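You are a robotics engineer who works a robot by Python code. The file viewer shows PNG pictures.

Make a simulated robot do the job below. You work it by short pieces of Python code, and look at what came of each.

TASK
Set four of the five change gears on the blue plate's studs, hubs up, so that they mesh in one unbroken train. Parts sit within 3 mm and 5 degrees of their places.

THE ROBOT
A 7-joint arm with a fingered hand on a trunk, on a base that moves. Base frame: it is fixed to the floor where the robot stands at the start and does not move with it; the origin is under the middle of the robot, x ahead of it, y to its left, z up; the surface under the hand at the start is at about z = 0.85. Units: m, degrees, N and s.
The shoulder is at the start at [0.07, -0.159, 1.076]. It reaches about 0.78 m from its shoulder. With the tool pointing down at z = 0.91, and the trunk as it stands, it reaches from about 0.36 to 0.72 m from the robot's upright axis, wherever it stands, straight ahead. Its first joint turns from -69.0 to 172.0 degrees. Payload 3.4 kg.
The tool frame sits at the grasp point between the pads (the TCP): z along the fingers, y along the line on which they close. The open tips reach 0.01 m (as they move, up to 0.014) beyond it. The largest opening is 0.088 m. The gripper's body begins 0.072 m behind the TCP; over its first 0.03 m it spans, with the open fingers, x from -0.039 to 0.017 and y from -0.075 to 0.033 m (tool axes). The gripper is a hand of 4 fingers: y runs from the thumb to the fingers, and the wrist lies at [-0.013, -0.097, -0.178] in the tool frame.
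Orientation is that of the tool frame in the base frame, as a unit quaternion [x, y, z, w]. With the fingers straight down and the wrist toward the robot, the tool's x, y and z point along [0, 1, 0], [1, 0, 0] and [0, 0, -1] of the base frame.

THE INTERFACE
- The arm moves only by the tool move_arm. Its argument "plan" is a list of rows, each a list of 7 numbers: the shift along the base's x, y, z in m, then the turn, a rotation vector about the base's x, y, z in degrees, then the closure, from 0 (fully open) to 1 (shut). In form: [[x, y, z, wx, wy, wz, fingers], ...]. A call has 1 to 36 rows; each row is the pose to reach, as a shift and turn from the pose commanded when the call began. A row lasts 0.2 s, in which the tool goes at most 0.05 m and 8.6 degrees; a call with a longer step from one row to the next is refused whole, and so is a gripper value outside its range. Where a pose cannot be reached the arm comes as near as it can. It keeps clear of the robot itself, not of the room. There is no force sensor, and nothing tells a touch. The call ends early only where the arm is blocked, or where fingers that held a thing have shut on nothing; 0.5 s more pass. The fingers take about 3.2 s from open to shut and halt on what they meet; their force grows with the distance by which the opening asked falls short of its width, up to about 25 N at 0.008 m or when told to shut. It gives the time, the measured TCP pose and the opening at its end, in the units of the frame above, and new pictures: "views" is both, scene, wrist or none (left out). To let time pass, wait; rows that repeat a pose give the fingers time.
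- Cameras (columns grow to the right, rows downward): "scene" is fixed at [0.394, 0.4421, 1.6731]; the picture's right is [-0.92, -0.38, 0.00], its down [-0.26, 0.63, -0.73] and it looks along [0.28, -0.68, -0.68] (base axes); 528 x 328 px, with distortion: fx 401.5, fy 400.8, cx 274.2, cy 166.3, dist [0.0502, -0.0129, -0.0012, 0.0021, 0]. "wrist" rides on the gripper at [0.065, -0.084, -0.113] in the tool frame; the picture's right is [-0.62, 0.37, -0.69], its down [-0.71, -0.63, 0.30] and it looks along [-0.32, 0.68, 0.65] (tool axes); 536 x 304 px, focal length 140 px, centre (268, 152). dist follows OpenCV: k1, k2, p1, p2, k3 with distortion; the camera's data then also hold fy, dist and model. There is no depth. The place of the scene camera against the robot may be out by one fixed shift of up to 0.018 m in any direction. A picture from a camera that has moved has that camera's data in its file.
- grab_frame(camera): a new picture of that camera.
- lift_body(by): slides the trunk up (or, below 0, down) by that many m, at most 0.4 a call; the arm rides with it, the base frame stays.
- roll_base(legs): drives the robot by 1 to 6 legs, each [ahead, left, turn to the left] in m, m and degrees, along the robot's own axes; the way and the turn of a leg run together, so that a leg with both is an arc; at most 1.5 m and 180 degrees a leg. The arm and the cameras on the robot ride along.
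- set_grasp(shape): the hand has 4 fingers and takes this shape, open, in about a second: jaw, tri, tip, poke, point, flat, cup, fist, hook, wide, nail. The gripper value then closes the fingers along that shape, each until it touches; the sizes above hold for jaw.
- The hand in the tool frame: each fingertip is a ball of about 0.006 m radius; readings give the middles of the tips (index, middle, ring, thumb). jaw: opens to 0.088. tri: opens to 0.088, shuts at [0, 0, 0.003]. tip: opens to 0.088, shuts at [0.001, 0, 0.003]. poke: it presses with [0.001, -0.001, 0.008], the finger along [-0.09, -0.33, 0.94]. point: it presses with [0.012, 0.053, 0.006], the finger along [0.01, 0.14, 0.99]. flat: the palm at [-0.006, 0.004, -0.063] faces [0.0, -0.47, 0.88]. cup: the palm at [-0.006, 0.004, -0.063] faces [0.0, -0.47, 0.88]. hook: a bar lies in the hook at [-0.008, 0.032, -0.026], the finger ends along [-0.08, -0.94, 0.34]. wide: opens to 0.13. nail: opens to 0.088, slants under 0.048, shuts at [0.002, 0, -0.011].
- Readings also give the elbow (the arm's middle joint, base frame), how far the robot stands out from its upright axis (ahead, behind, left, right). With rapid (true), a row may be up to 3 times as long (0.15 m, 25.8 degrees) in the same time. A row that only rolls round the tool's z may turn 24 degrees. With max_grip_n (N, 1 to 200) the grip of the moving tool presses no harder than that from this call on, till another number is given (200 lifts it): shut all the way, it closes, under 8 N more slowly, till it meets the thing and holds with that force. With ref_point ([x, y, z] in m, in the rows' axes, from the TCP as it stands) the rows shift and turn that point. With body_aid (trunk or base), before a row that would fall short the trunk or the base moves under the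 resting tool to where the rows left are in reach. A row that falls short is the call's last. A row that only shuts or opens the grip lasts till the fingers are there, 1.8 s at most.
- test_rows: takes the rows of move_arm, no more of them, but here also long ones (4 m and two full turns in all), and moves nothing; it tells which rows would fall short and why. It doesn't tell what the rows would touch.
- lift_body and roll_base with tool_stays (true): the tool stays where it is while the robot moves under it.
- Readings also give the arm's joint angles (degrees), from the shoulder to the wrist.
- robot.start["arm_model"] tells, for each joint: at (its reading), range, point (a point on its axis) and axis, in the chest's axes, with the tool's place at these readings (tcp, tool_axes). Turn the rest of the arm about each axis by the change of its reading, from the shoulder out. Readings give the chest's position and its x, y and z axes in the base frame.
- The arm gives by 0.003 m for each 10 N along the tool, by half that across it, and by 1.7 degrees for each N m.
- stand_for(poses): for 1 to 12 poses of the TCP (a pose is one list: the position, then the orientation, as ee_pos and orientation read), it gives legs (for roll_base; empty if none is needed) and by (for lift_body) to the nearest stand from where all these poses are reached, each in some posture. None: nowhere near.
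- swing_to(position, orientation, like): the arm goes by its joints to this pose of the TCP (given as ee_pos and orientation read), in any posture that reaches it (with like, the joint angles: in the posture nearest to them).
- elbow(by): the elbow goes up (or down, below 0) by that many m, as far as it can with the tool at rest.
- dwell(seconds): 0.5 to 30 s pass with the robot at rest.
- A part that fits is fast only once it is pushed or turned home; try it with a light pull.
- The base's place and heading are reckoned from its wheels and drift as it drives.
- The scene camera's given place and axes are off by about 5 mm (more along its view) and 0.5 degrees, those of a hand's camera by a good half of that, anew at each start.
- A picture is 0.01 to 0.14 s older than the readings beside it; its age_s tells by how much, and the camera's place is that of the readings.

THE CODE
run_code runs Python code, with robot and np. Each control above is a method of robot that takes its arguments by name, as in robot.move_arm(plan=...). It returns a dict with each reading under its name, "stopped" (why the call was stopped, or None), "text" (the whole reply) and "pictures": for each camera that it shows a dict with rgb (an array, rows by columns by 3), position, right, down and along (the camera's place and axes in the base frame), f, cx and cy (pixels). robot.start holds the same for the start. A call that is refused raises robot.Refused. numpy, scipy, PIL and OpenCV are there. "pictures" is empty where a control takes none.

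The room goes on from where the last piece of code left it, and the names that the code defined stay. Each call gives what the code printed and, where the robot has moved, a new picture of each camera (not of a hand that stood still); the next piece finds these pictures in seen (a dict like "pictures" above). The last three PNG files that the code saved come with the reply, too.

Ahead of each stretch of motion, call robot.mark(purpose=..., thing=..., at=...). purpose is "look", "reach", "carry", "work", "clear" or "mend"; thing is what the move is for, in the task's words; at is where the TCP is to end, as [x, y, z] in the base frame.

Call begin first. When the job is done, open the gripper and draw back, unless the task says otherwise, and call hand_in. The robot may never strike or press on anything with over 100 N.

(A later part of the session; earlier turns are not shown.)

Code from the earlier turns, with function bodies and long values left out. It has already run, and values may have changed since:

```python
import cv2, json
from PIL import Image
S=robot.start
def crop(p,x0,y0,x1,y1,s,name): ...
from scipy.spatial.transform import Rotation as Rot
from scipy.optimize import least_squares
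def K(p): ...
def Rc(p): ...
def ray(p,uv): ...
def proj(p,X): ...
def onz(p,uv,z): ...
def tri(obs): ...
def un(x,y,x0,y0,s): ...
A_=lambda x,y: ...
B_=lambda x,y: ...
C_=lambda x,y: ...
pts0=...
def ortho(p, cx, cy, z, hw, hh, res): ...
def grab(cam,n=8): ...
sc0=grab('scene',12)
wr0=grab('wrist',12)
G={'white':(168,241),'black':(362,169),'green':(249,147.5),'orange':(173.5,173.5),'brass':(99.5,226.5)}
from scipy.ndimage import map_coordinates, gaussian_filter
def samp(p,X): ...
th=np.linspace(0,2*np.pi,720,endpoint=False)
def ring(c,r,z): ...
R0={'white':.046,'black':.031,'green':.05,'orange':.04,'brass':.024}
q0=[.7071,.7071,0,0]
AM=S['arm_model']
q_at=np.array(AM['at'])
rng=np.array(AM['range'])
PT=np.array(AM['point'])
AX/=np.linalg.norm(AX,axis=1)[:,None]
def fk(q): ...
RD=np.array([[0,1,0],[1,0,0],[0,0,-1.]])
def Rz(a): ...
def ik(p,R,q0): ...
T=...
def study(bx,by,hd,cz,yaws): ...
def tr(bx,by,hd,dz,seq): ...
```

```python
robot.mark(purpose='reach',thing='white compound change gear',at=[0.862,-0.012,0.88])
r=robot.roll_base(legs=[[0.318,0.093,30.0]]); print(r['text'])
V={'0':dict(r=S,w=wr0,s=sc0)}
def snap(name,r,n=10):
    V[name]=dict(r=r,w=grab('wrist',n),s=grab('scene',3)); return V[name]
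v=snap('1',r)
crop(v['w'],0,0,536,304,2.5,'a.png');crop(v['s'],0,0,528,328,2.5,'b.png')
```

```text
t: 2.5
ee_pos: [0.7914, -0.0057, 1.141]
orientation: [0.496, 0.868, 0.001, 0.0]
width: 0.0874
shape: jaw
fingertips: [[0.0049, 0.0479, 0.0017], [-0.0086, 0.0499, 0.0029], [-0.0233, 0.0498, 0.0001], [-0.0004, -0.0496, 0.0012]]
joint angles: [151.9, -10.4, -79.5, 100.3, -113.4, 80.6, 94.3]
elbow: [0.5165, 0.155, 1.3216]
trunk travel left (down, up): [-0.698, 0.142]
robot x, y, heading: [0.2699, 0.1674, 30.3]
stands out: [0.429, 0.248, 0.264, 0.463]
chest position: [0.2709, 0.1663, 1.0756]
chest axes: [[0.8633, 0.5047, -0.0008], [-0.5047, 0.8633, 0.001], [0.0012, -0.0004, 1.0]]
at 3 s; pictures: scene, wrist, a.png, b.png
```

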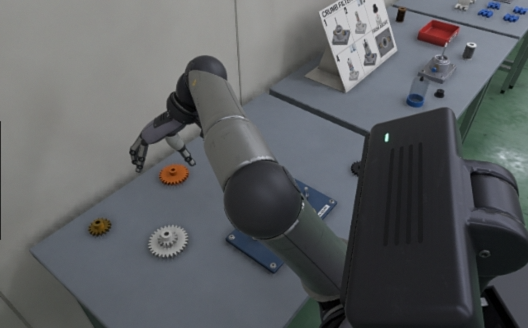

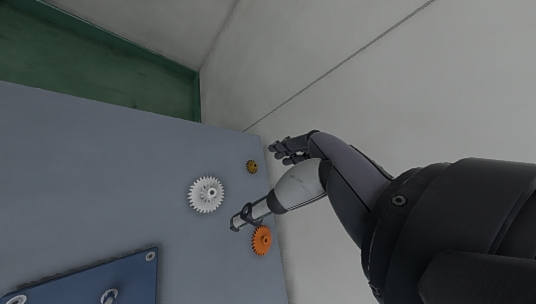

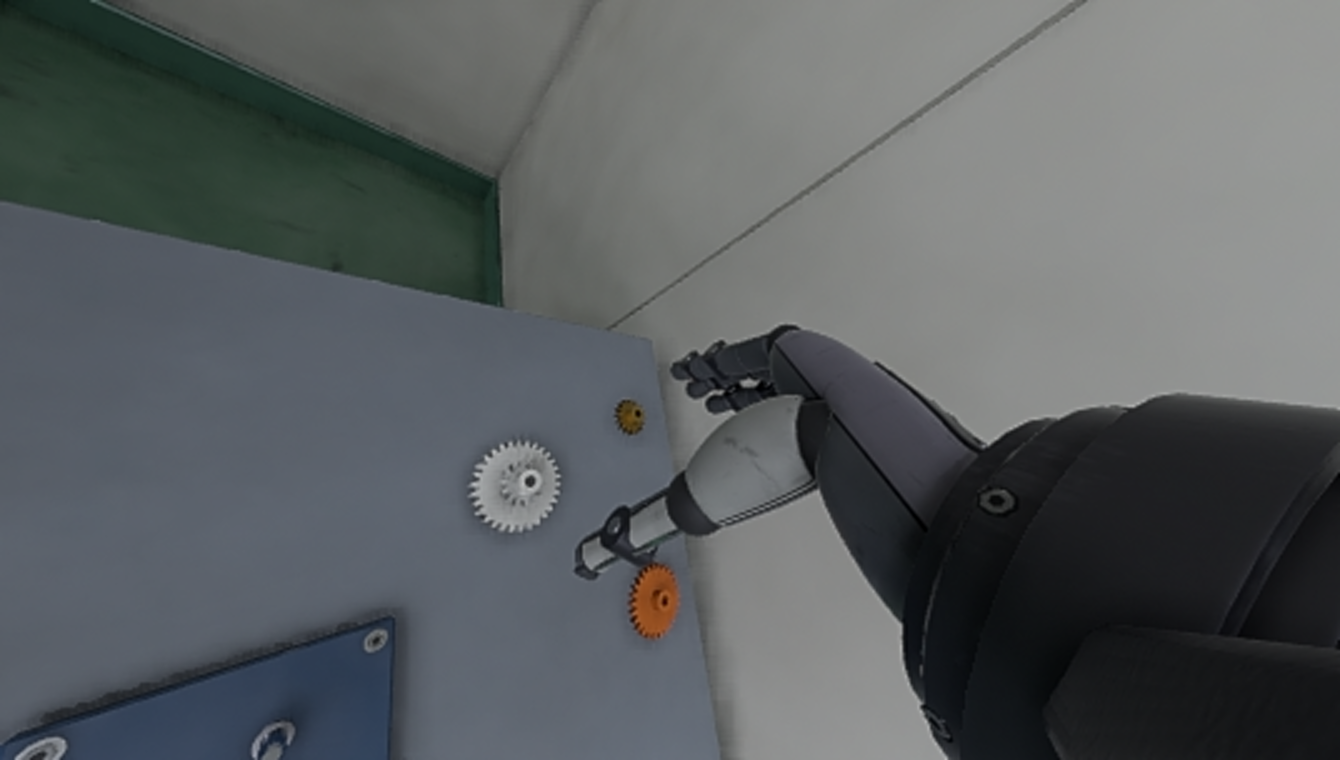

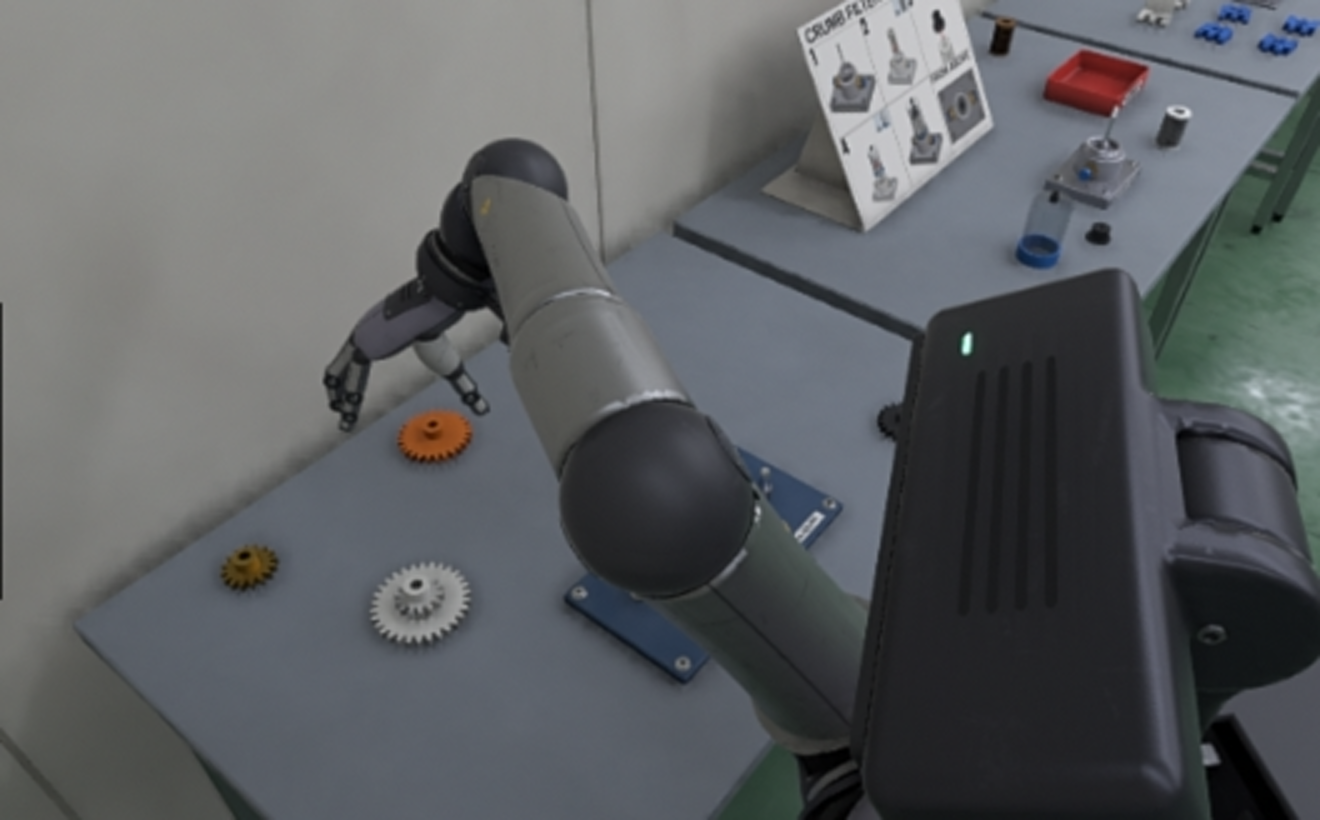

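```python
w1=V['1']['w']; U=lambda x,y:un(x,y,0,0,2.5)
o1={'white':U(530,481),'brass':U(637,413),'orange':U(664,600),'c1':U(376,641)}
for k,uv in o1.items():
    print(k,'w0+w1',*tri([(wr0,pts0[k][1]),(w1,uv)]),' s+w1',*tri([(sc0,pts0[k][0]),(w1,uv)]))
crop(w1,170,140,300,270,8,'a.png')
crop(w1,0,235,175,304,7,'b.png')
def Rt(r): return Rot.from_quat(r['orientation']).as_matrix()
for k in '01':
    r=V[k]['r'];w=V[k]['w']; print(Rt(r).T@(w['position']-r['ee_pos']), (Rc(w)@Rt(r)).ravel())
```

```text
white w0+w1 [ 0.8503 -0.0144  0.8845] [array([0.07, 0.03]), array([-0.09, -0.04])]  s+w1 [ 0.8548 -0.0122  0.893 ] [array([3.13, 0.94]), array([ 2.69, -1.97])]
brass w0+w1 [1.0402 0.0148 0.8643] [array([-0.07, -0.01]), array([0.08, 0.03])]  s+w1 [1.0461 0.0141 0.8706] [array([2.6 , 2.54]), array([ 2.34, -0.61])]
orange w0+w1 [ 0.9697 -0.2217  0.8672] [array([ 0.23, -0.02]), array([-0.33, -0.1 ])]  s+w1 [ 0.9767 -0.2214  0.8737] [array([2.46, 1.81]), array([ 2.42, -1.38])]
c1 w0+w1 [ 0.7115 -0.0816  0.8633] [array([0.11, 0.04]), array([-0.18, -0.05])]  s+w1 [ 0.7148 -0.0739  0.8822] [array([ 2.2 , -0.69]), array([ 2.32, -3.66])]
[ 0.0637 -0.0825 -0.1132] [-0.6197  0.3717 -0.6912 -0.7155 -0.6295  0.3029 -0.3225  0.6823  0.6561]
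[ 0.0628 -0.082  -0.1124] [-0.6213  0.3682 -0.6917 -0.7134 -0.6309  0.3049 -0.3242  0.6829  0.6546]
at 3 s; pictures: a.png, b.png
```

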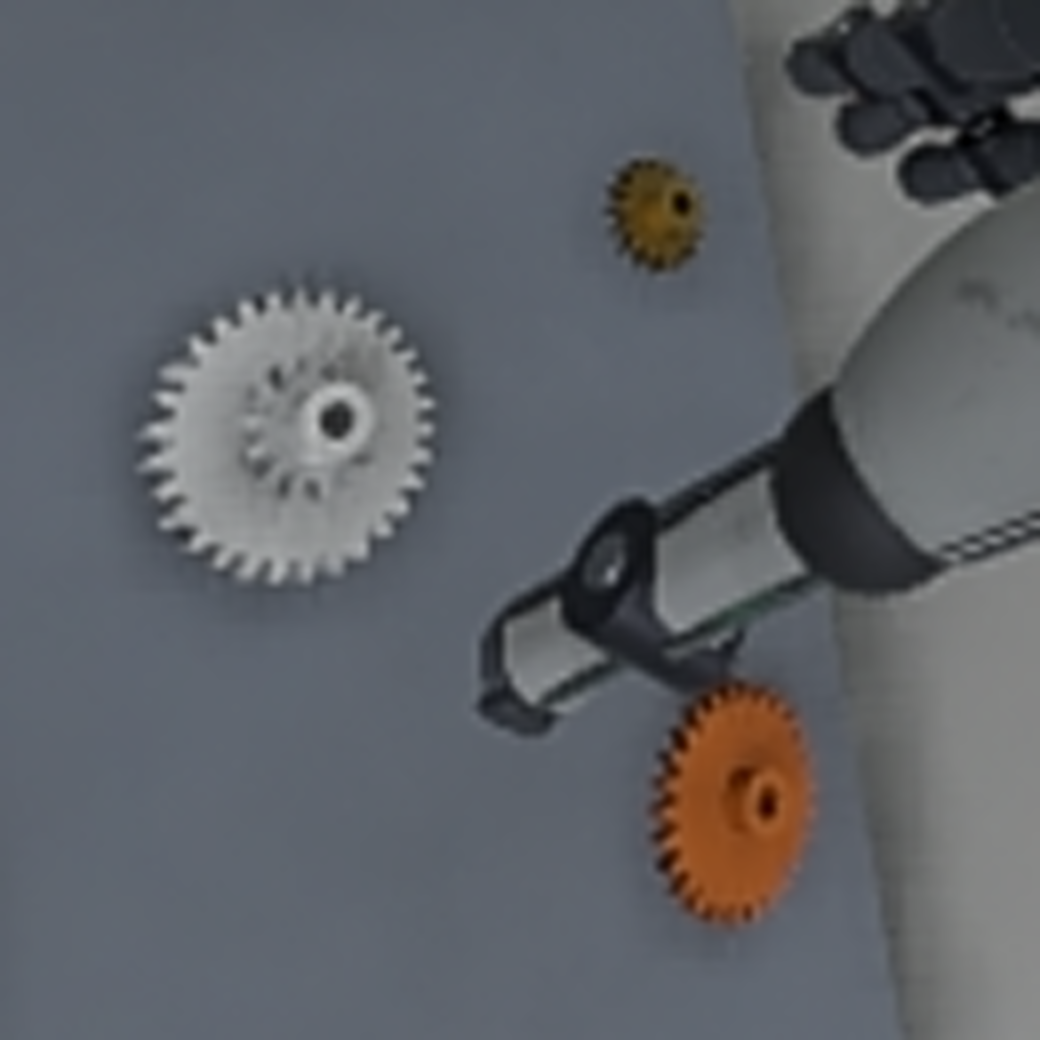

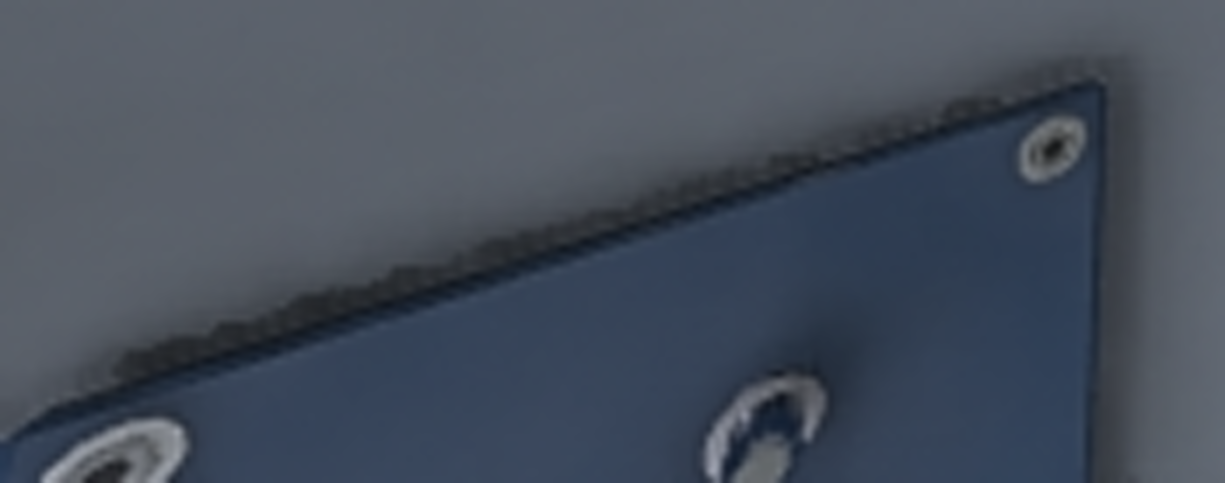

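```python
CMD=dict(p=np.array(V['1']['r']['ee_pos']),R=Rz(30.4)@RD,g=0.0)
def yawof(R): return np.degrees(np.arctan2(R[1,1],R[0,1]))
def rows_to(way,step=0.04,astep=7.5):
    # way: list of (p, yaw or R, grip[, nrows])
    p,R,g=CMD['p'],CMD['R'],CMD['g']; rows=[]
    for wp in way:
        p2=np.array(wp[0],float); R2=Rz(wp[1])@RD if np.isscalar(wp[1]) else wp[1]; g2=wp[2]
        rv=Rot.from_matrix(R2@R.T).as_rotvec()
        n=max(1,int(np.ceil(np.linalg.norm(p2-p)/step)),int(np.ceil(np.degrees(np.linalg.norm(rv))/astep)),wp[3] if len(wp)>3 else 1)
        for i in range(1,n+1):
            t=i/n; Ri=Rot.from_rotvec(rv*t).as_matrix()@R
            rows.append([float(x) for x in np.r_[p+(p2-p)*t-CMD['p'],np.degrees(Rot.from_matrix(Ri@CMD['R'].T).as_rotvec()),g+(g2-g)*t]])
        p,R,g=p2,R2,g2
    return rows,dict(p=p,R=R,g=g)
def brief(r):
    print('stopped',r['stopped'],'t',r['t'],'ee',r['ee_pos'],'cmd',CMD['p'],'yaw %.2f'%yawof(Rt(r)),'z-axis',Rt(r)[:,2],'w',r['width'])
    print(' tips',r['fingertips'],'\n q',r['joint angles'],'elbow',r['elbow'],'chest',r['chest position'])
def go(way,**kw):
    rows,end=rows_to(way)
    t=robot.test_rows(plan=rows)['text']
    if not t.startswith('every row'): print('NOT MOVED:',t); return None
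    r=robot.move_arm(plan=rows,views='none',**kw); CMD.update(end); brief(r)
    if r['stopped']: print(r['text'])
    return r
robot.mark(purpose='reach',thing='white compound change gear',at=[0.850,-0.014,0.878])
r=robot.set_grasp(shape='tri'); brief(r)
r=go([((.850,-.014,.935),30,0.35)])
v=snap('2',r)
crop(v['w'],130,100,350,304,5,'a.png')
```

```text
stopped None t 3.4 ee [0.7919, -0.0052, 1.1421] cmd [ 0.7914 -0.0057  1.141 ] yaw 30.51 z-axis [ 0.001   0.0017 -1.    ] w 0.0866
 tips [[0.0074, 0.0488, 0.0012], [-0.0078, 0.0503, 0.0027], [-0.0212, -0.0059, -0.0401], [-0.0004, -0.0496, 0.0012]] 
 q [151.9, -10.4, -79.5, 100.3, -113.4, 80.6, 94.2] elbow [0.5165, 0.155, 1.3216] chest [0.2706, 0.1659, 1.0756]
stopped None t 5.9 ee [0.8493, -0.0121, 0.9391] cmd [ 0.85  -0.014  0.935] yaw 30.00 z-axis [-0.0045  0.0003 -1.    ] w 0.0591
 tips [[0.0066, 0.0345, 0.0041], [-0.0082, 0.0351, 0.0032], [-0.0213, -0.0057, -0.0448], [0.0004, -0.0346, 0.0032]] 
 q [135.9, 4.7, -62.5, 106.6, -91.0, 60.4, 71.6] elbow [0.6096, 0.1236, 1.2675] chest [0.2709, 0.1659, 1.0756]
at 6 s; pictures: scene, wrist, a.png
```

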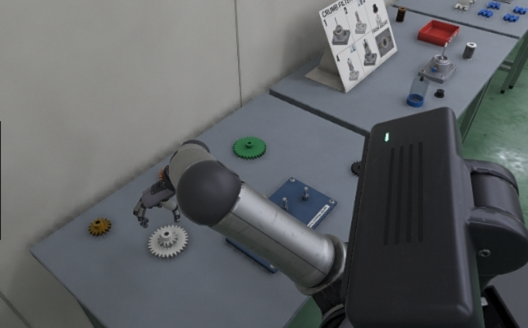

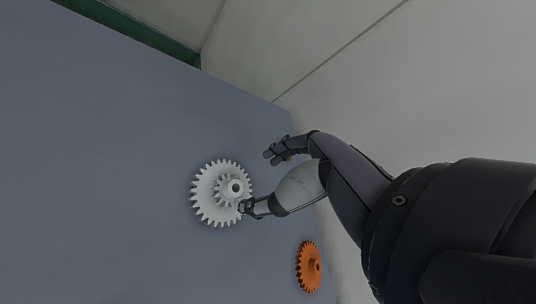

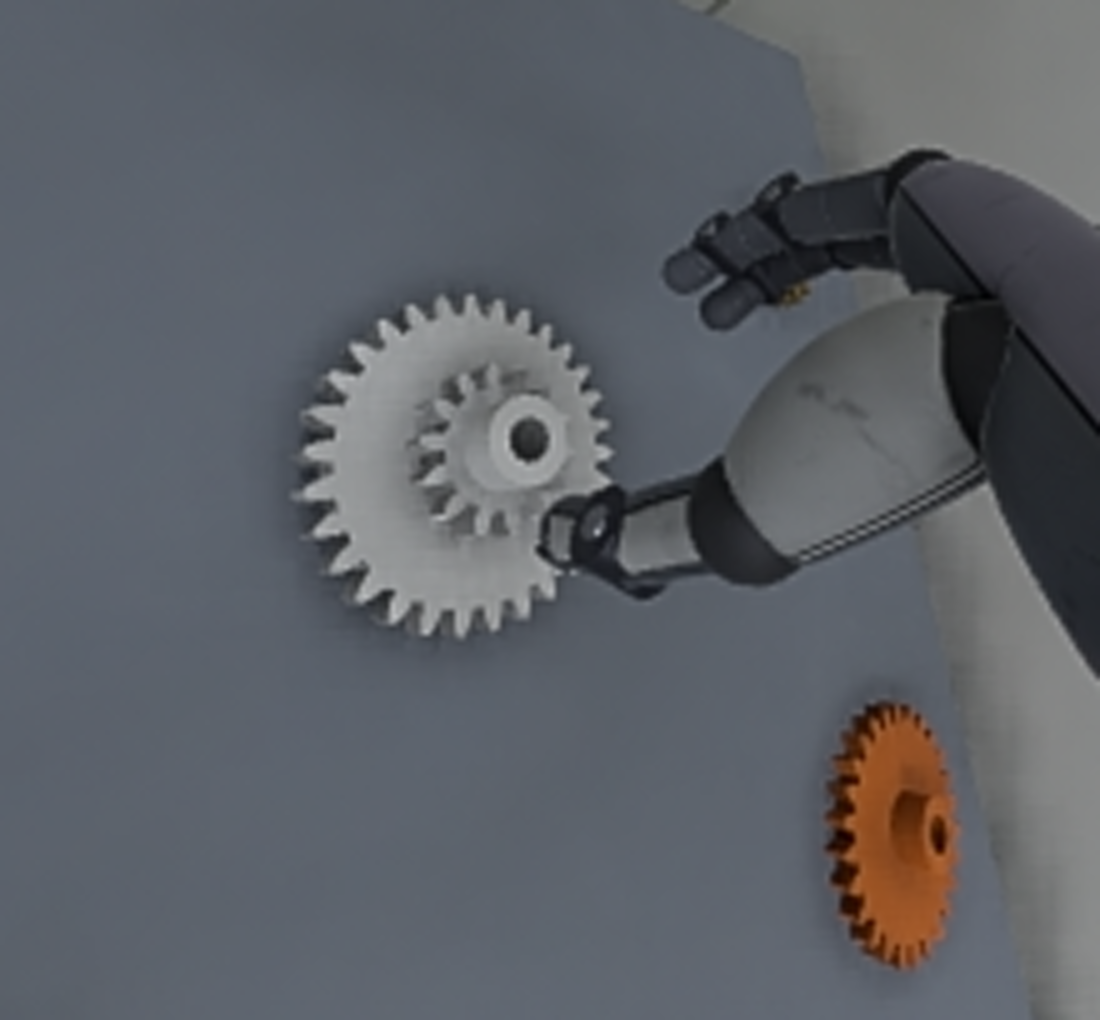

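```python
def gsdf(x,y,Z,ph,sh):
    r=np.hypot(x,y); a=np.arctan2(y,x)-np.radians(ph); P=2*np.pi/Z
    a=(a+P/2)%P-P/2; t=np.abs(r*np.sin(a)); u=r*np.cos(a)
    rp=sh['m']*Z/2; rt=rp+sh['add']; rr=rp-sh['ded']
    w=np.where(u>rp,sh['wp']+(sh['wt']-sh['wp'])*(u-rp)/sh['add'],sh['wp']+(sh['wr']-sh['wp'])*(rp-u)/sh['ded'])
    return np.minimum(r-rr,np.maximum(u-rt,(t-w)*.94))
SH=dict(m=3.,add=3.,ded=3.75,wp=2.0,wt=.8,wr=2.8,hub=11.,bore=5.3,hh=20.,th=10.,ph2=12.,blur=.35)
def gmasks(p,D,g):
    # g: x,y,z (hub top centre, mm), rx,ry (deg), ph, Z, optional Z2, phb ; D rays (N,3)
    R=Rot.from_rotvec(np.radians([g.get('rx',0),g.get('ry',0),0])).as_matrix()
    o=R.T@(p['position']*1000-[g['x'],g['y'],g['z']]); d=D@R
    def at(z):
        s=(z-o[2])/d[...,2]; return o[0]+s*d[...,0],o[1]+s*d[...,1]
    def soft(f):
        gy,gx=np.gradient(f); return f
    x0,y0=at(-g['hh']); J=np.stack(np.gradient(x0)+np.gradient(y0)) if False else None
    xa,xb=np.gradient(x0); ya,yb=np.gradient(y0); fp=np.sqrt(np.abs(xa*yb-xb*ya))*g['blur']
    sg=lambda f:1/(1+np.exp(np.clip(f/fp,-30,30)))
    L=[]
    r0=np.hypot(*at(0)); L.append(sg(r0-g['bore'])); L.append(sg(r0-g['hub']))
    L.append(sg(np.min([np.hypot(*at(z)) for z in np.linspace(0,-g['hh'],9)],0)-g['hub']))
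    z=-g['hh']
    if 'Z2' in g:
        f=[gsdf(*at(zz),g['Z2'],g['ph']+g['dph'],g) for zz in np.linspace(z,z-g['ph2'],8)]
        L+= [sg(f[0]),sg(np.min(f,0))]; z-=g['ph2']
    f=[gsdf(*at(zz),g['Z'],g['ph'],g) for zz in np.linspace(z,z-g['th'],8)]
    L+= [sg(f[0]),sg(np.min(f,0))]
    M=[];cov=np.zeros_like(r0)
    for l in L:
        n=np.maximum(cov,l); M.append(n-cov); cov=n
    M.append(1-cov)
    xx,yy=at(z-g['th']/2)
    return M,xx,yy
def groi(p,g,excl=None,pad=7):
    Rr=g['m']*g['Z']/2+3+pad; zb=g['z']-g['hh']-(g['ph2'] if 'Z2' in g else 0)
    pts=np.vstack([ring(np.array([g['x'],g['y']])/1000,Rr/1000,zz/1000) for zz in(zb,zb-10)]+[ring(np.array([g['x'],g['y']])/1000,.015,g['z']/1000)])
    uv=proj(p,pts); H,W=p['rgb'].shape[:2]
    m=np.zeros((H,W),np.uint8); cv2.fillConvexPoly(m,cv2.convexHull(np.round(uv).astype(np.int32)),1)
    if excl is not None: m[excl>0]=0
    ys,xs=np.nonzero(m); x0,x1,y0,y1=xs.min(),xs.max()+1,ys.min(),ys.max()+1
    X,Y=np.meshgrid(np.arange(x0,x1),np.arange(y0,y1))
    D=ray(p,np.c_[X.ravel(),Y.ravel()]).reshape(X.shape+(3,))
    return dict(p=p,D=D,m=m[y0:y1,x0:x1]>0,im=p['rgbf'][y0:y1,x0:x1])
def gres(roi,g,full=False):
    M,x,y=gmasks(roi['p'],roi['D'],g); m=roi['m']; x=x/40;y=y/40; r=np.hypot(x,y)
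    Bs=np.stack([(a*b)[m] for a in M for b in(1,x,y,r)],1); I=roi['im'][m]
    reg=np.tile([1e-3,.05,.05,.05],len(M))
    c=np.linalg.solve(Bs.T@Bs+np.diag(reg),Bs.T@I); e=Bs@c
    if full:
        o=np.zeros_like(roi['im']); o[m]=e; return o
    return (e-I).ravel()
def gfit(rois,g,keys,fs=6,pr=True):
    g=dict(g); x0=np.array([g[k] for k in keys],float)
    def f(dx): 
        h=dict(g,**dict(zip(keys,x0+dx))); return np.concatenate([gres(r,h) for r in rois])
    def jac(dx):
        f0=f(dx); return np.stack([(f(dx+.02*e)-f0)/.02 for e in np.eye(len(keys))],1)
    s=least_squares(f,np.zeros(len(keys)),jac=jac,loss='soft_l1',f_scale=fs,max_nfev=30,xtol=1e-4,ftol=1e-5)
    g.update(zip(keys,x0+s.x)); g['cost']=s.cost/len(s.fun)
    if pr: print({k:round(float(g[k]),2) for k in keys+['cost']})
    return g
def gshow(rois,g,name,s=7):
    ims=[cv2.resize(np.hstack([r['im'],gres(r,g,True)]),None,fx=s,fy=s,interpolation=cv2.INTER_CUBIC) for r in rois]
    W=max(i.shape[1] for i in ims); im=np.vstack([np.pad(i,((0,0),(0,W-i.shape[1]),(0,0))) for i in ims])
    Image.fromarray(np.clip(im*255/np.percentile(im,99.8),0,255).astype(np.uint8)).save(name)
def scan(rois,g,key,vals):
    c=[np.mean(np.abs(np.concatenate([gres(r,dict(g,**{key:v})) for r in rois]))) for v in vals]; return dict(g,**{key:vals[int(np.argmin(c))]}),min(c)
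def poly(pts,x0=0,y0=0,s=1,m=None):
    m=np.zeros((304,536),np.uint8) if m is None else m.copy()
    cv2.fillPoly(m,[np.round([un(x,y,x0,y0,s) for x,y in pts]).astype(np.int32)],1); return m
w2=V['2']['w']; r=V['2']['r']; print(Rt(r).T@(w2['position']-r['ee_pos']), (Rc(w2)@Rt(r)).ravel())
X,e=tri([(wr0,pts0['white'][1]),(w1,o1['white']),(w2,un(529,439,130,100,5))]); print(X,e)
print(tri([(w1,o1['white']),(w2,un(529,439,130,100,5))]), tri([(w1,o1['orange']),(w2,un(938,834,130,100,5))]))
ex2=poly([(525,520),(560,485),(620,475),(720,450),(720,610),(600,600),(528,570)],130,100,5)
gw=dict(SH,x=X[0]*1000,y=X[1]*1000,z=X[2]*1000,rx=0,ry=0,ph=0,dph=0,Z=30,Z2=13)
ro=[groi(w2,gw,ex2)]
gw,_=scan(ro,gw,'ph',np.arange(0,12,1.))
gw=gfit(ro,gw,['x','y','z','ph','hh'])
for Z2 in(12,13,14,15): print(Z2,[(a['dph'],b) for a,b in [scan(ro,dict(gw,Z2=Z2),'dph',np.arange(0,30,2.))]])
```

```text
[ 0.0646 -0.0834 -0.1118] [-0.6229  0.3659 -0.6915 -0.7123 -0.6307  0.3079 -0.3235  0.6844  0.6535]
[ 0.8497 -0.0146  0.8846] [array([0.02, 0.05]), array([-0.25,  0.13]), array([ 0.44, -0.33])]
(array([ 0.8536, -0.0153,  0.8771]), [array([0.01, 0.1 ]), array([-0.02, -0.19])]) (array([ 0.9668, -0.2205,  0.8715]), [array([-0.12,  0.29]), array([ 0.11, -0.51])])
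{'x': 849.32, 'y': -14.9, 'z': 884.23, 'ph': 1.17, 'hh': 14.12, 'cost': 23.59}
12 [(np.float64(18.0), np.float64(6.8762183025798285))]
13 [(np.float64(6.0), np.float64(6.664429004472824))]
14 [(np.float64(24.0), np.float64(6.011704058230952))]
15 [(np.float64(10.0), np.float64(6.519411172724852))]
at 6 s; pictures: none, as the robot has not moved
```

```python
gw.update(Z2=14,dph=24.)
gw=gfit(ro,gw,['x','y','z','ph','dph','hh','ph2','th','hub','bore','blur'])
gw=gfit(ro,gw,['x','y','z','ph','dph','hh','ph2','th','hub','bore','blur','ded','wp','wt','wr'])
g2=gfit(ro,gw,['x','y','z','ph','dph','hh','ph2','th','hub','bore','blur','ded','wp','wt','wr','rx','ry'])
r1=groi(w1,gw); gfit([r1],gw,['x','y','z','ph']); r0=groi(wr0,gw); gfit([r0],gw,['x','y','z','ph']);gfit([r0],gw,['x','y','z','ph','hh','ph2','th'])
gshow(ro+[r1,r0],gw,'a.png')
sh={k:gw[k] for k in SH}
for nm,c,Zs,p,ex in[('orange',(969,-221.5,870),(25,26,27),w2,None),('brass',(1040,14.8,868),(14,15,16,17),w1,None),('black',(472,-461,870),(19,20,21),wr0,None)]:
    if nm=='black': c=onz(wr0,pts0['black'][1],.87)*1000
    if nm=='brass': c=onz(w1,o1['brass'],.87)*1000
    for Z in Zs:
        g=dict(sh,x=c[0],y=c[1],z=c[2],ph=0,Z=Z); rr=[groi(p,dict(g,Z=Zs[-1]))]
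        g,_=scan(rr,g,'ph',np.linspace(0,360/Z,10)); print(nm,Z,end=' '); g=gfit(rr,g,['x','y','z','ph','hh','hub'])
```

```text
{'x': 849.53, 'y': -14.93, 'z': 883.8, 'ph': 1.16, 'dph': 24.15, 'hh': 14.15, 'ph2': 11.82, 'th': 9.45, 'hub': 12.01, 'bore': 5.87, 'blur': 0.19, 'cost': 15.35}
{'x': 849.73, 'y': -14.97, 'z': 883.46, 'ph': 1.16, 'dph': 24.22, 'hh': 14.06, 'ph2': 11.94, 'th': 9.3, 'hub': 12.04, 'bore': 5.88, 'blur': 0.2, 'ded': 3.71, 'wp': 2.22, 'wt': 0.8, 'wr': 2.91, 'cost': 14.66}
{'x': 849.74, 'y': -15.04, 'z': 883.42, 'ph': 1.22, 'dph': 24.2, 'hh': 14.0, 'ph2': 11.85, 'th': 9.15, 'hub': 12.06, 'bore': 5.89, 'blur': 0.2, 'ded': 3.71, 'wp': 2.23, 'wt': 0.77, 'wr': 2.91, 'rx': 0.24, 'ry': 0.18, 'cost': 14.55}
{'x': 850.15, 'y': -14.43, 'z': 885.26, 'ph': 1.3, 'cost': 16.64}
{'x': 850.19, 'y': -13.77, 'z': 884.36, 'ph': 1.37, 'cost': 17.75}
{'x': 850.64, 'y': -13.57, 'z': 884.12, 'ph': 1.39, 'hh': 15.03, 'ph2': 11.11, 'th': 11.18, 'cost': 17.95}
orange 25 {'x': 961.26, 'y': -215.92, 'z': 875.68, 'ph': 10.29, 'hh': 14.59, 'hub': 11.44, 'cost': 19.2}
orange 26 {'x': 966.99, 'y': -221.75, 'z': 871.05, 'ph': 1.13, 'hh': 14.06, 'hub': 11.74, 'cost': 15.81}
orange 27 {'x': 972.04, 'y': -226.47, 'z': 867.14, 'ph': 6.37, 'hh': 13.63, 'hub': 12.13, 'cost': 20.04}
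brass 14 {'x': 1005.1, 'y': 13.91, 'z': 903.25, 'ph': 4.29, 'hh': 13.94, 'hub': 10.31, 'cost': 14.4}
brass 15 {'x': 1021.05, 'y': 13.71, 'z': 885.92, 'ph': 12.69, 'hh': 15.43, 'hub': 11.68, 'cost': 9.31}
brass 16 {'x': 1039.85, 'y': 14.21, 'z': 865.13, 'ph': 1.16, 'hh': 14.41, 'hub': 11.81, 'cost': 7.08}
brass 17 {'x': 1041.62, 'y': 15.33, 'z': 863.22, 'ph': 16.12, 'hh': 15.18, 'hub': 11.55, 'cost': 12.7}
black 19 {'x': 469.6, 'y': -455.24, 'z': 876.15, 'ph': 15.18, 'hh': 14.78, 'hub': 11.56, 'cost': 21.17}
black 20 {'x': 477.02, 'y': -457.97, 'z': 863.3, 'ph': 6.59, 'hh': 14.19, 'hub': 11.75, 'cost': 7.63}
black 21 {'x': 477.62, 'y': -460.07, 'z': 861.03, 'ph': 8.42, 'hh': 16.07, 'hub': 12.47, 'cost': 17.53}
at 6 s; pictures: a.png
```

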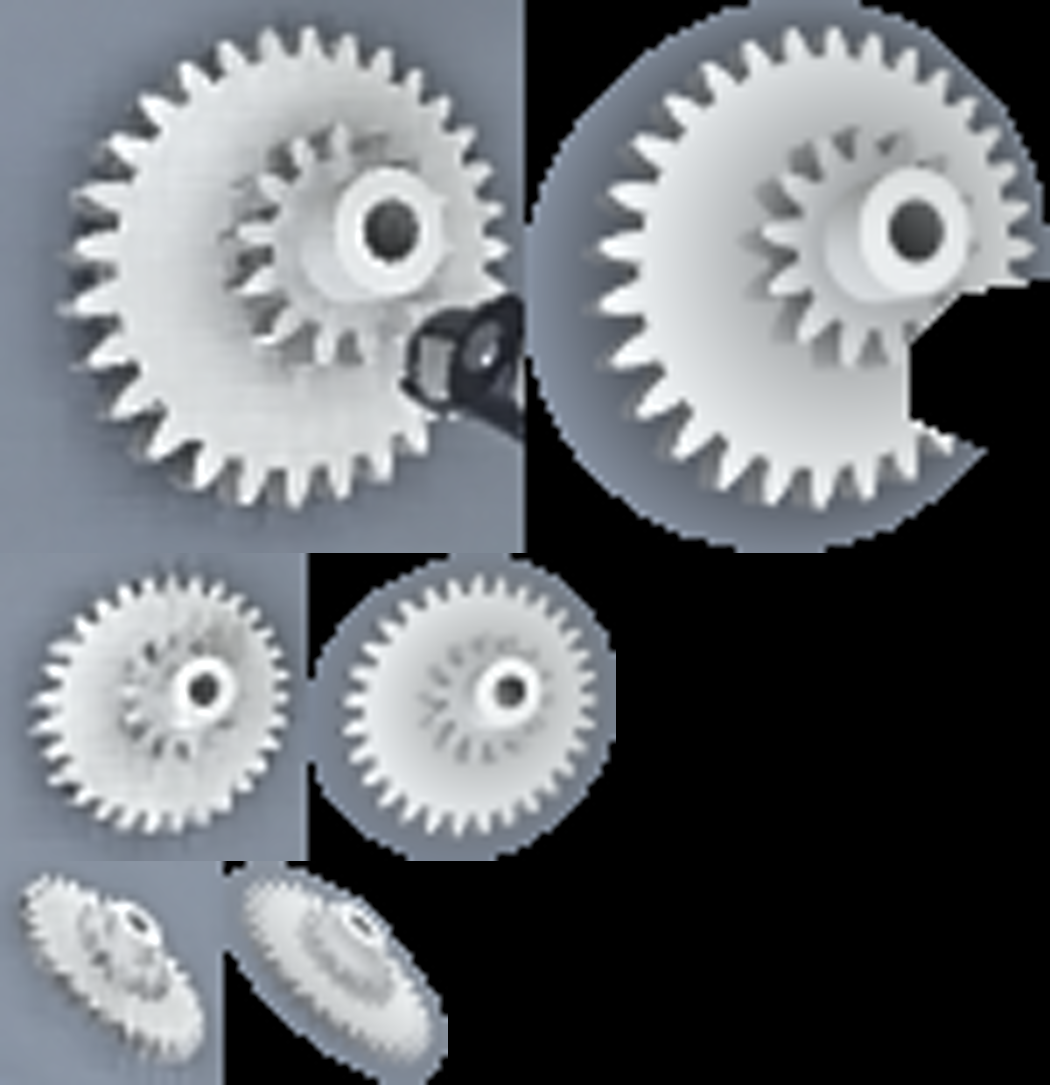

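```python
SH.update(hub=12.,bore=5.88,hh=14.,ph2=12.,th=9.6,blur=.2,ded=3.72,wp=2.22,wt=.8,wr=2.91)
HEp=np.mean([Rt(V[k]['r']).T@(V[k]['w']['position']-V[k]['r']['ee_pos']) for k in V],0)
HER=Rot.from_matrix([Rc(V[k]['w'])@Rt(V[k]['r']) for k in V]).mean().as_matrix()
print(HEp,HER)
def toolcam(w=None,dp=0,dr=(0,0,0)):
    R=HER@Rot.from_rotvec(np.radians(dr)).as_matrix().T
    p=dict(w or w2); p.update(position=HEp+dp,right=R[0],down=R[1],along=R[2]); return p
def overlay(p,curves,box,s,name,gain=1.5):
    x0,y0,x1,y1=box
    c=np.clip(cv2.resize(p['rgbf'][y0:y1,x0:x1],None,fx=s,fy=s,interpolation=cv2.INTER_CUBIC)*gain,0,255).astype(np.uint8)
    for X in curves:
        uv=(proj(p,X)-[x0,y0]+.5)*s-.5
        cv2.polylines(c,[np.round(uv*16).astype(np.int32)],False,(255,0,0),1,cv2.LINE_AA,4)
    Image.fromarray(c).save(name)
def ball(p,c,r):
    d=np.array(c)-p['position']; d/=np.linalg.norm(d); a=np.cross(d,[0,0,1]); a/=np.linalg.norm(a); b=np.cross(d,a)
    return np.array(c)+r*(np.cos(th)[:,None]*a+np.sin(th)[:,None]*b)
for k,n in(('1','a.png'),('2','b.png')):
    p=toolcam(V[k]['w']); overlay(p,[ball(p,c,.006) for c in V[k]['r']['fingertips']],(215,130,315,240),10,n,2)
print(V['2']['w']['position'], seen['wrist']['position'])
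```

```text
[ 0.0637 -0.0826 -0.1125] [[-0.6213  0.3686 -0.6915]
 [-0.7137 -0.6304  0.3053]
 [-0.3234  0.6832  0.6547]]
[0.7453 0.0021 1.0514] [0.7453 0.0021 1.0514]
at 6 s; pictures: a.png, b.png
```

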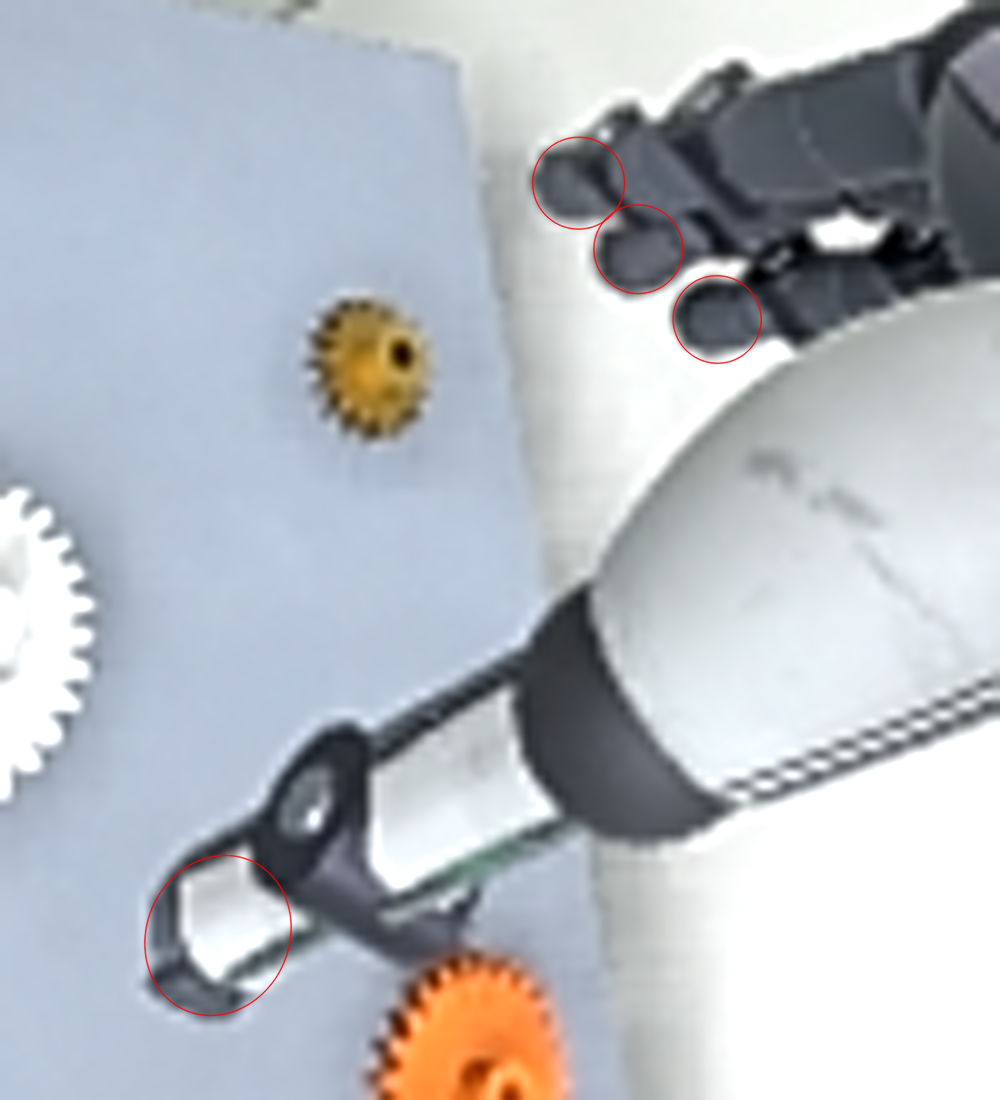

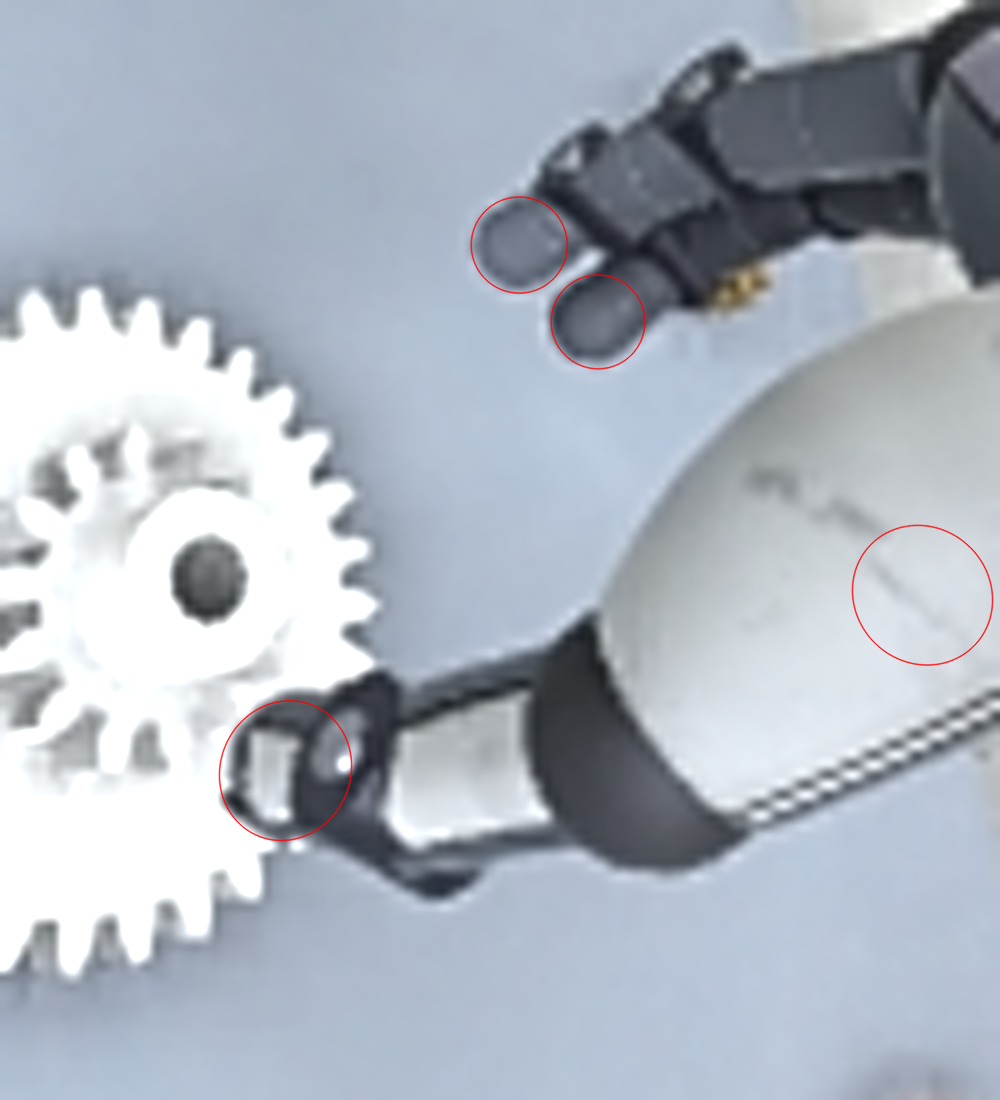

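```python
def tcp(v):
    w=v['w']; R=Rc(w).T@HER; return w['position']-R@HEp,R
print(tcp(V['2'])[0],yawof(tcp(V['2'])[1]),tcp(V['2'])[1][:,2])
r=go([((.850,-.0158,.895),30,0.38,2),((.850,-.0158,.879),30,0.40,2)])
v=snap('3',r); p,R=tcp(v); print(p,yawof(R),R[:,2])
crop(v['w'],180,110,340,250,7,'a.png')
```

```text
[ 0.8484 -0.0116  0.9386] 29.910164744982705 [-0.003   0.0028 -1.    ]
stopped None t 7.2 ee [0.8489, -0.0147, 0.882] cmd [ 0.85   -0.0158  0.879 ] yaw 30.00 z-axis [-0.0045  0.0003 -1.    ] w 0.0549
 tips [[0.0069, 0.0311, 0.0045], [-0.0081, 0.0319, 0.0035], [-0.0213, -0.0057, -0.0448], [-0.0002, -0.0323, 0.0029]] 
 q [132.0, 10.4, -56.8, 107.2, -84.3, 55.9, 62.6] elbow [0.6299, 0.1054, 1.2464] chest [0.2709, 0.1658, 1.0753]
[ 0.8476 -0.0149  0.8815] 29.954738857689986 [-0.0028  0.0013 -1.    ]
at 7 s; pictures: scene, wrist, a.png
```

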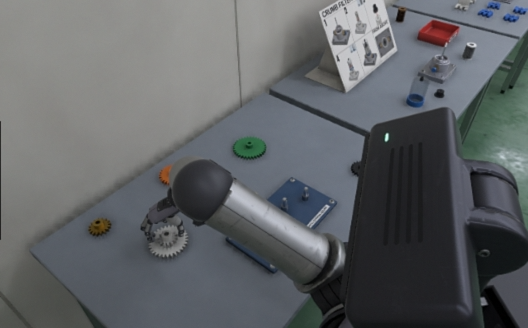

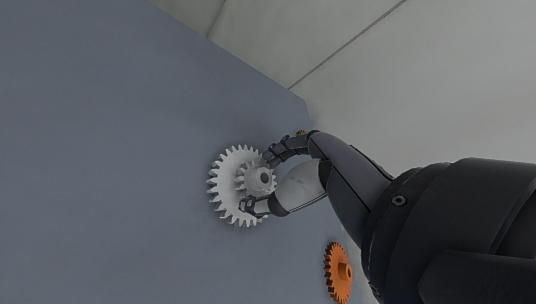

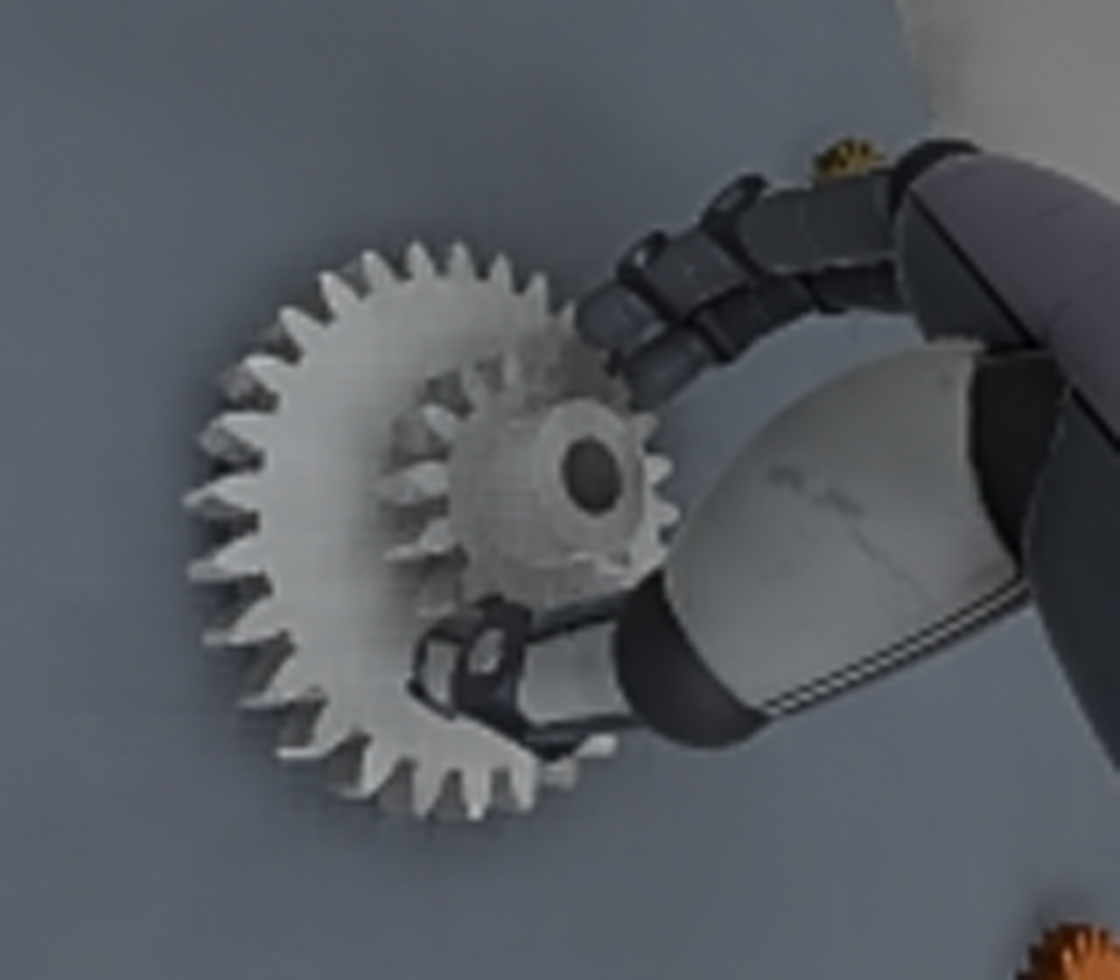

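```python
w3=V['3']['w']
ex3=poly([(395,690),(410,625),(480,580),(540,595),(610,580),(660,550),(700,450),(900,450),(900,800),(620,745),(550,775),(440,730)],180,110,7)
ex3=poly([(565,320),(600,260),(700,180),(800,350),(660,412),(615,390),(575,355)],180,110,7,ex3)
gw.update(SH); ro=[groi(w3,gw,ex3)]
g3=gfit(ro,gw,['x','y','z','ph','dph']); gfit(ro,g3,['x','y','z','ph','dph','rx','ry','hh','ph2','th','bore'])
p,R=tcp(V['3']); print('hub top in tool',R.T@(np.array([g3['x'],g3['y'],g3['z']])-p*1000))
gshow(ro,g3,'a.png')
```

```text
{'x': 850.06, 'y': -15.98, 'z': 884.01, 'ph': 1.23, 'dph': 24.33, 'cost': 23.99}
{'x': 850.07, 'y': -15.99, 'z': 883.9, 'ph': 1.27, 'dph': 24.36, 'rx': 0.08, 'ry': 0.1, 'hh': 13.85, 'ph2': 12.0, 'th': 7.74, 'bore': 6.04, 'cost': 23.7}
hub top in tool [-2.181   1.5964 -2.5071]
at 7 s; pictures: a.png
```

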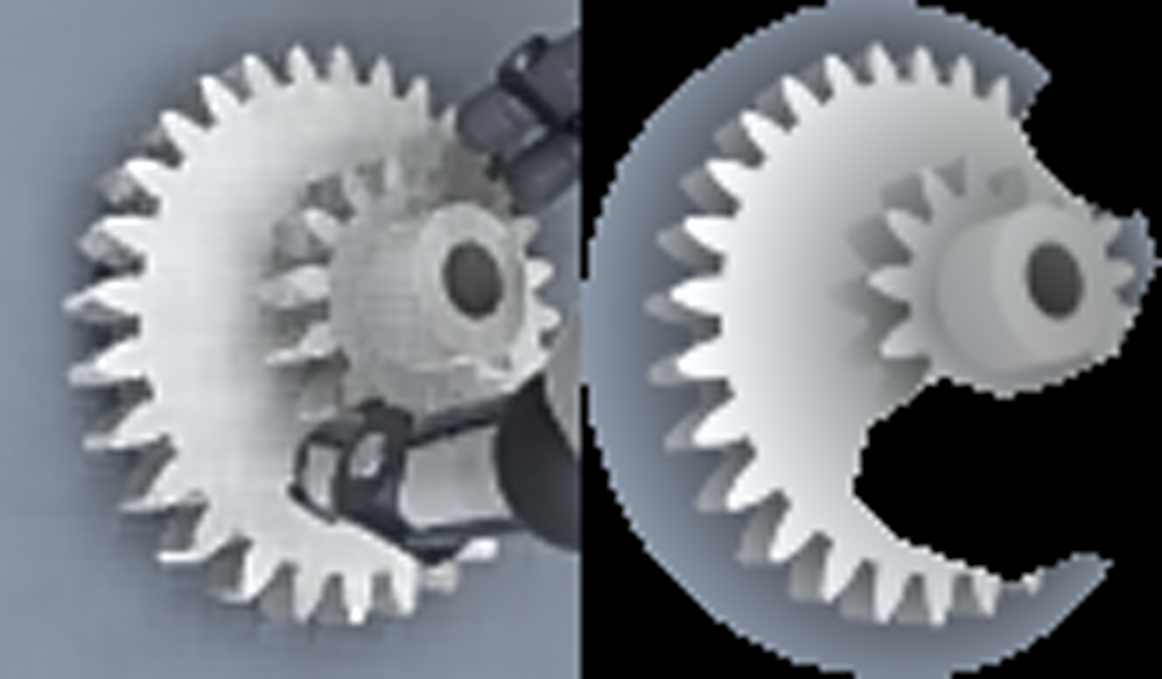

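```python
P=CMD['p']+[.0015,-.0011,0]
r=go([(P,30,0.55),(P,30,1.0),(P,30,1.0)],max_grip_n=14)
v=snap('4',r); p,R=tcp(v); print(p,yawof(R),R[:,2])
crop(v['w'],180,110,340,250,7,'a.png')
```

```text
stopped None t 9.4 ee [0.8507, -0.0158, 0.881] cmd [ 0.8515 -0.0169  0.879 ] yaw 30.00 z-axis [-0.0045  0.0003 -1.    ] w 0.0204
 tips [[0.0069, 0.0138, 0.003], [-0.007, 0.0134, 0.0024], [-0.0214, -0.0047, -0.0511], [-0.0001, -0.0163, 0.0013]] 
 q [131.8, 10.7, -56.9, 106.5, -84.5, 56.0, 63.1] elbow [0.6275, 0.106, 1.2439] chest [0.2707, 0.1658, 1.0753]
[ 0.8497 -0.0162  0.8825] 29.873561276693465 [-0.0022  0.003  -1.    ]
at 9 s; pictures: scene, wrist, a.png
```

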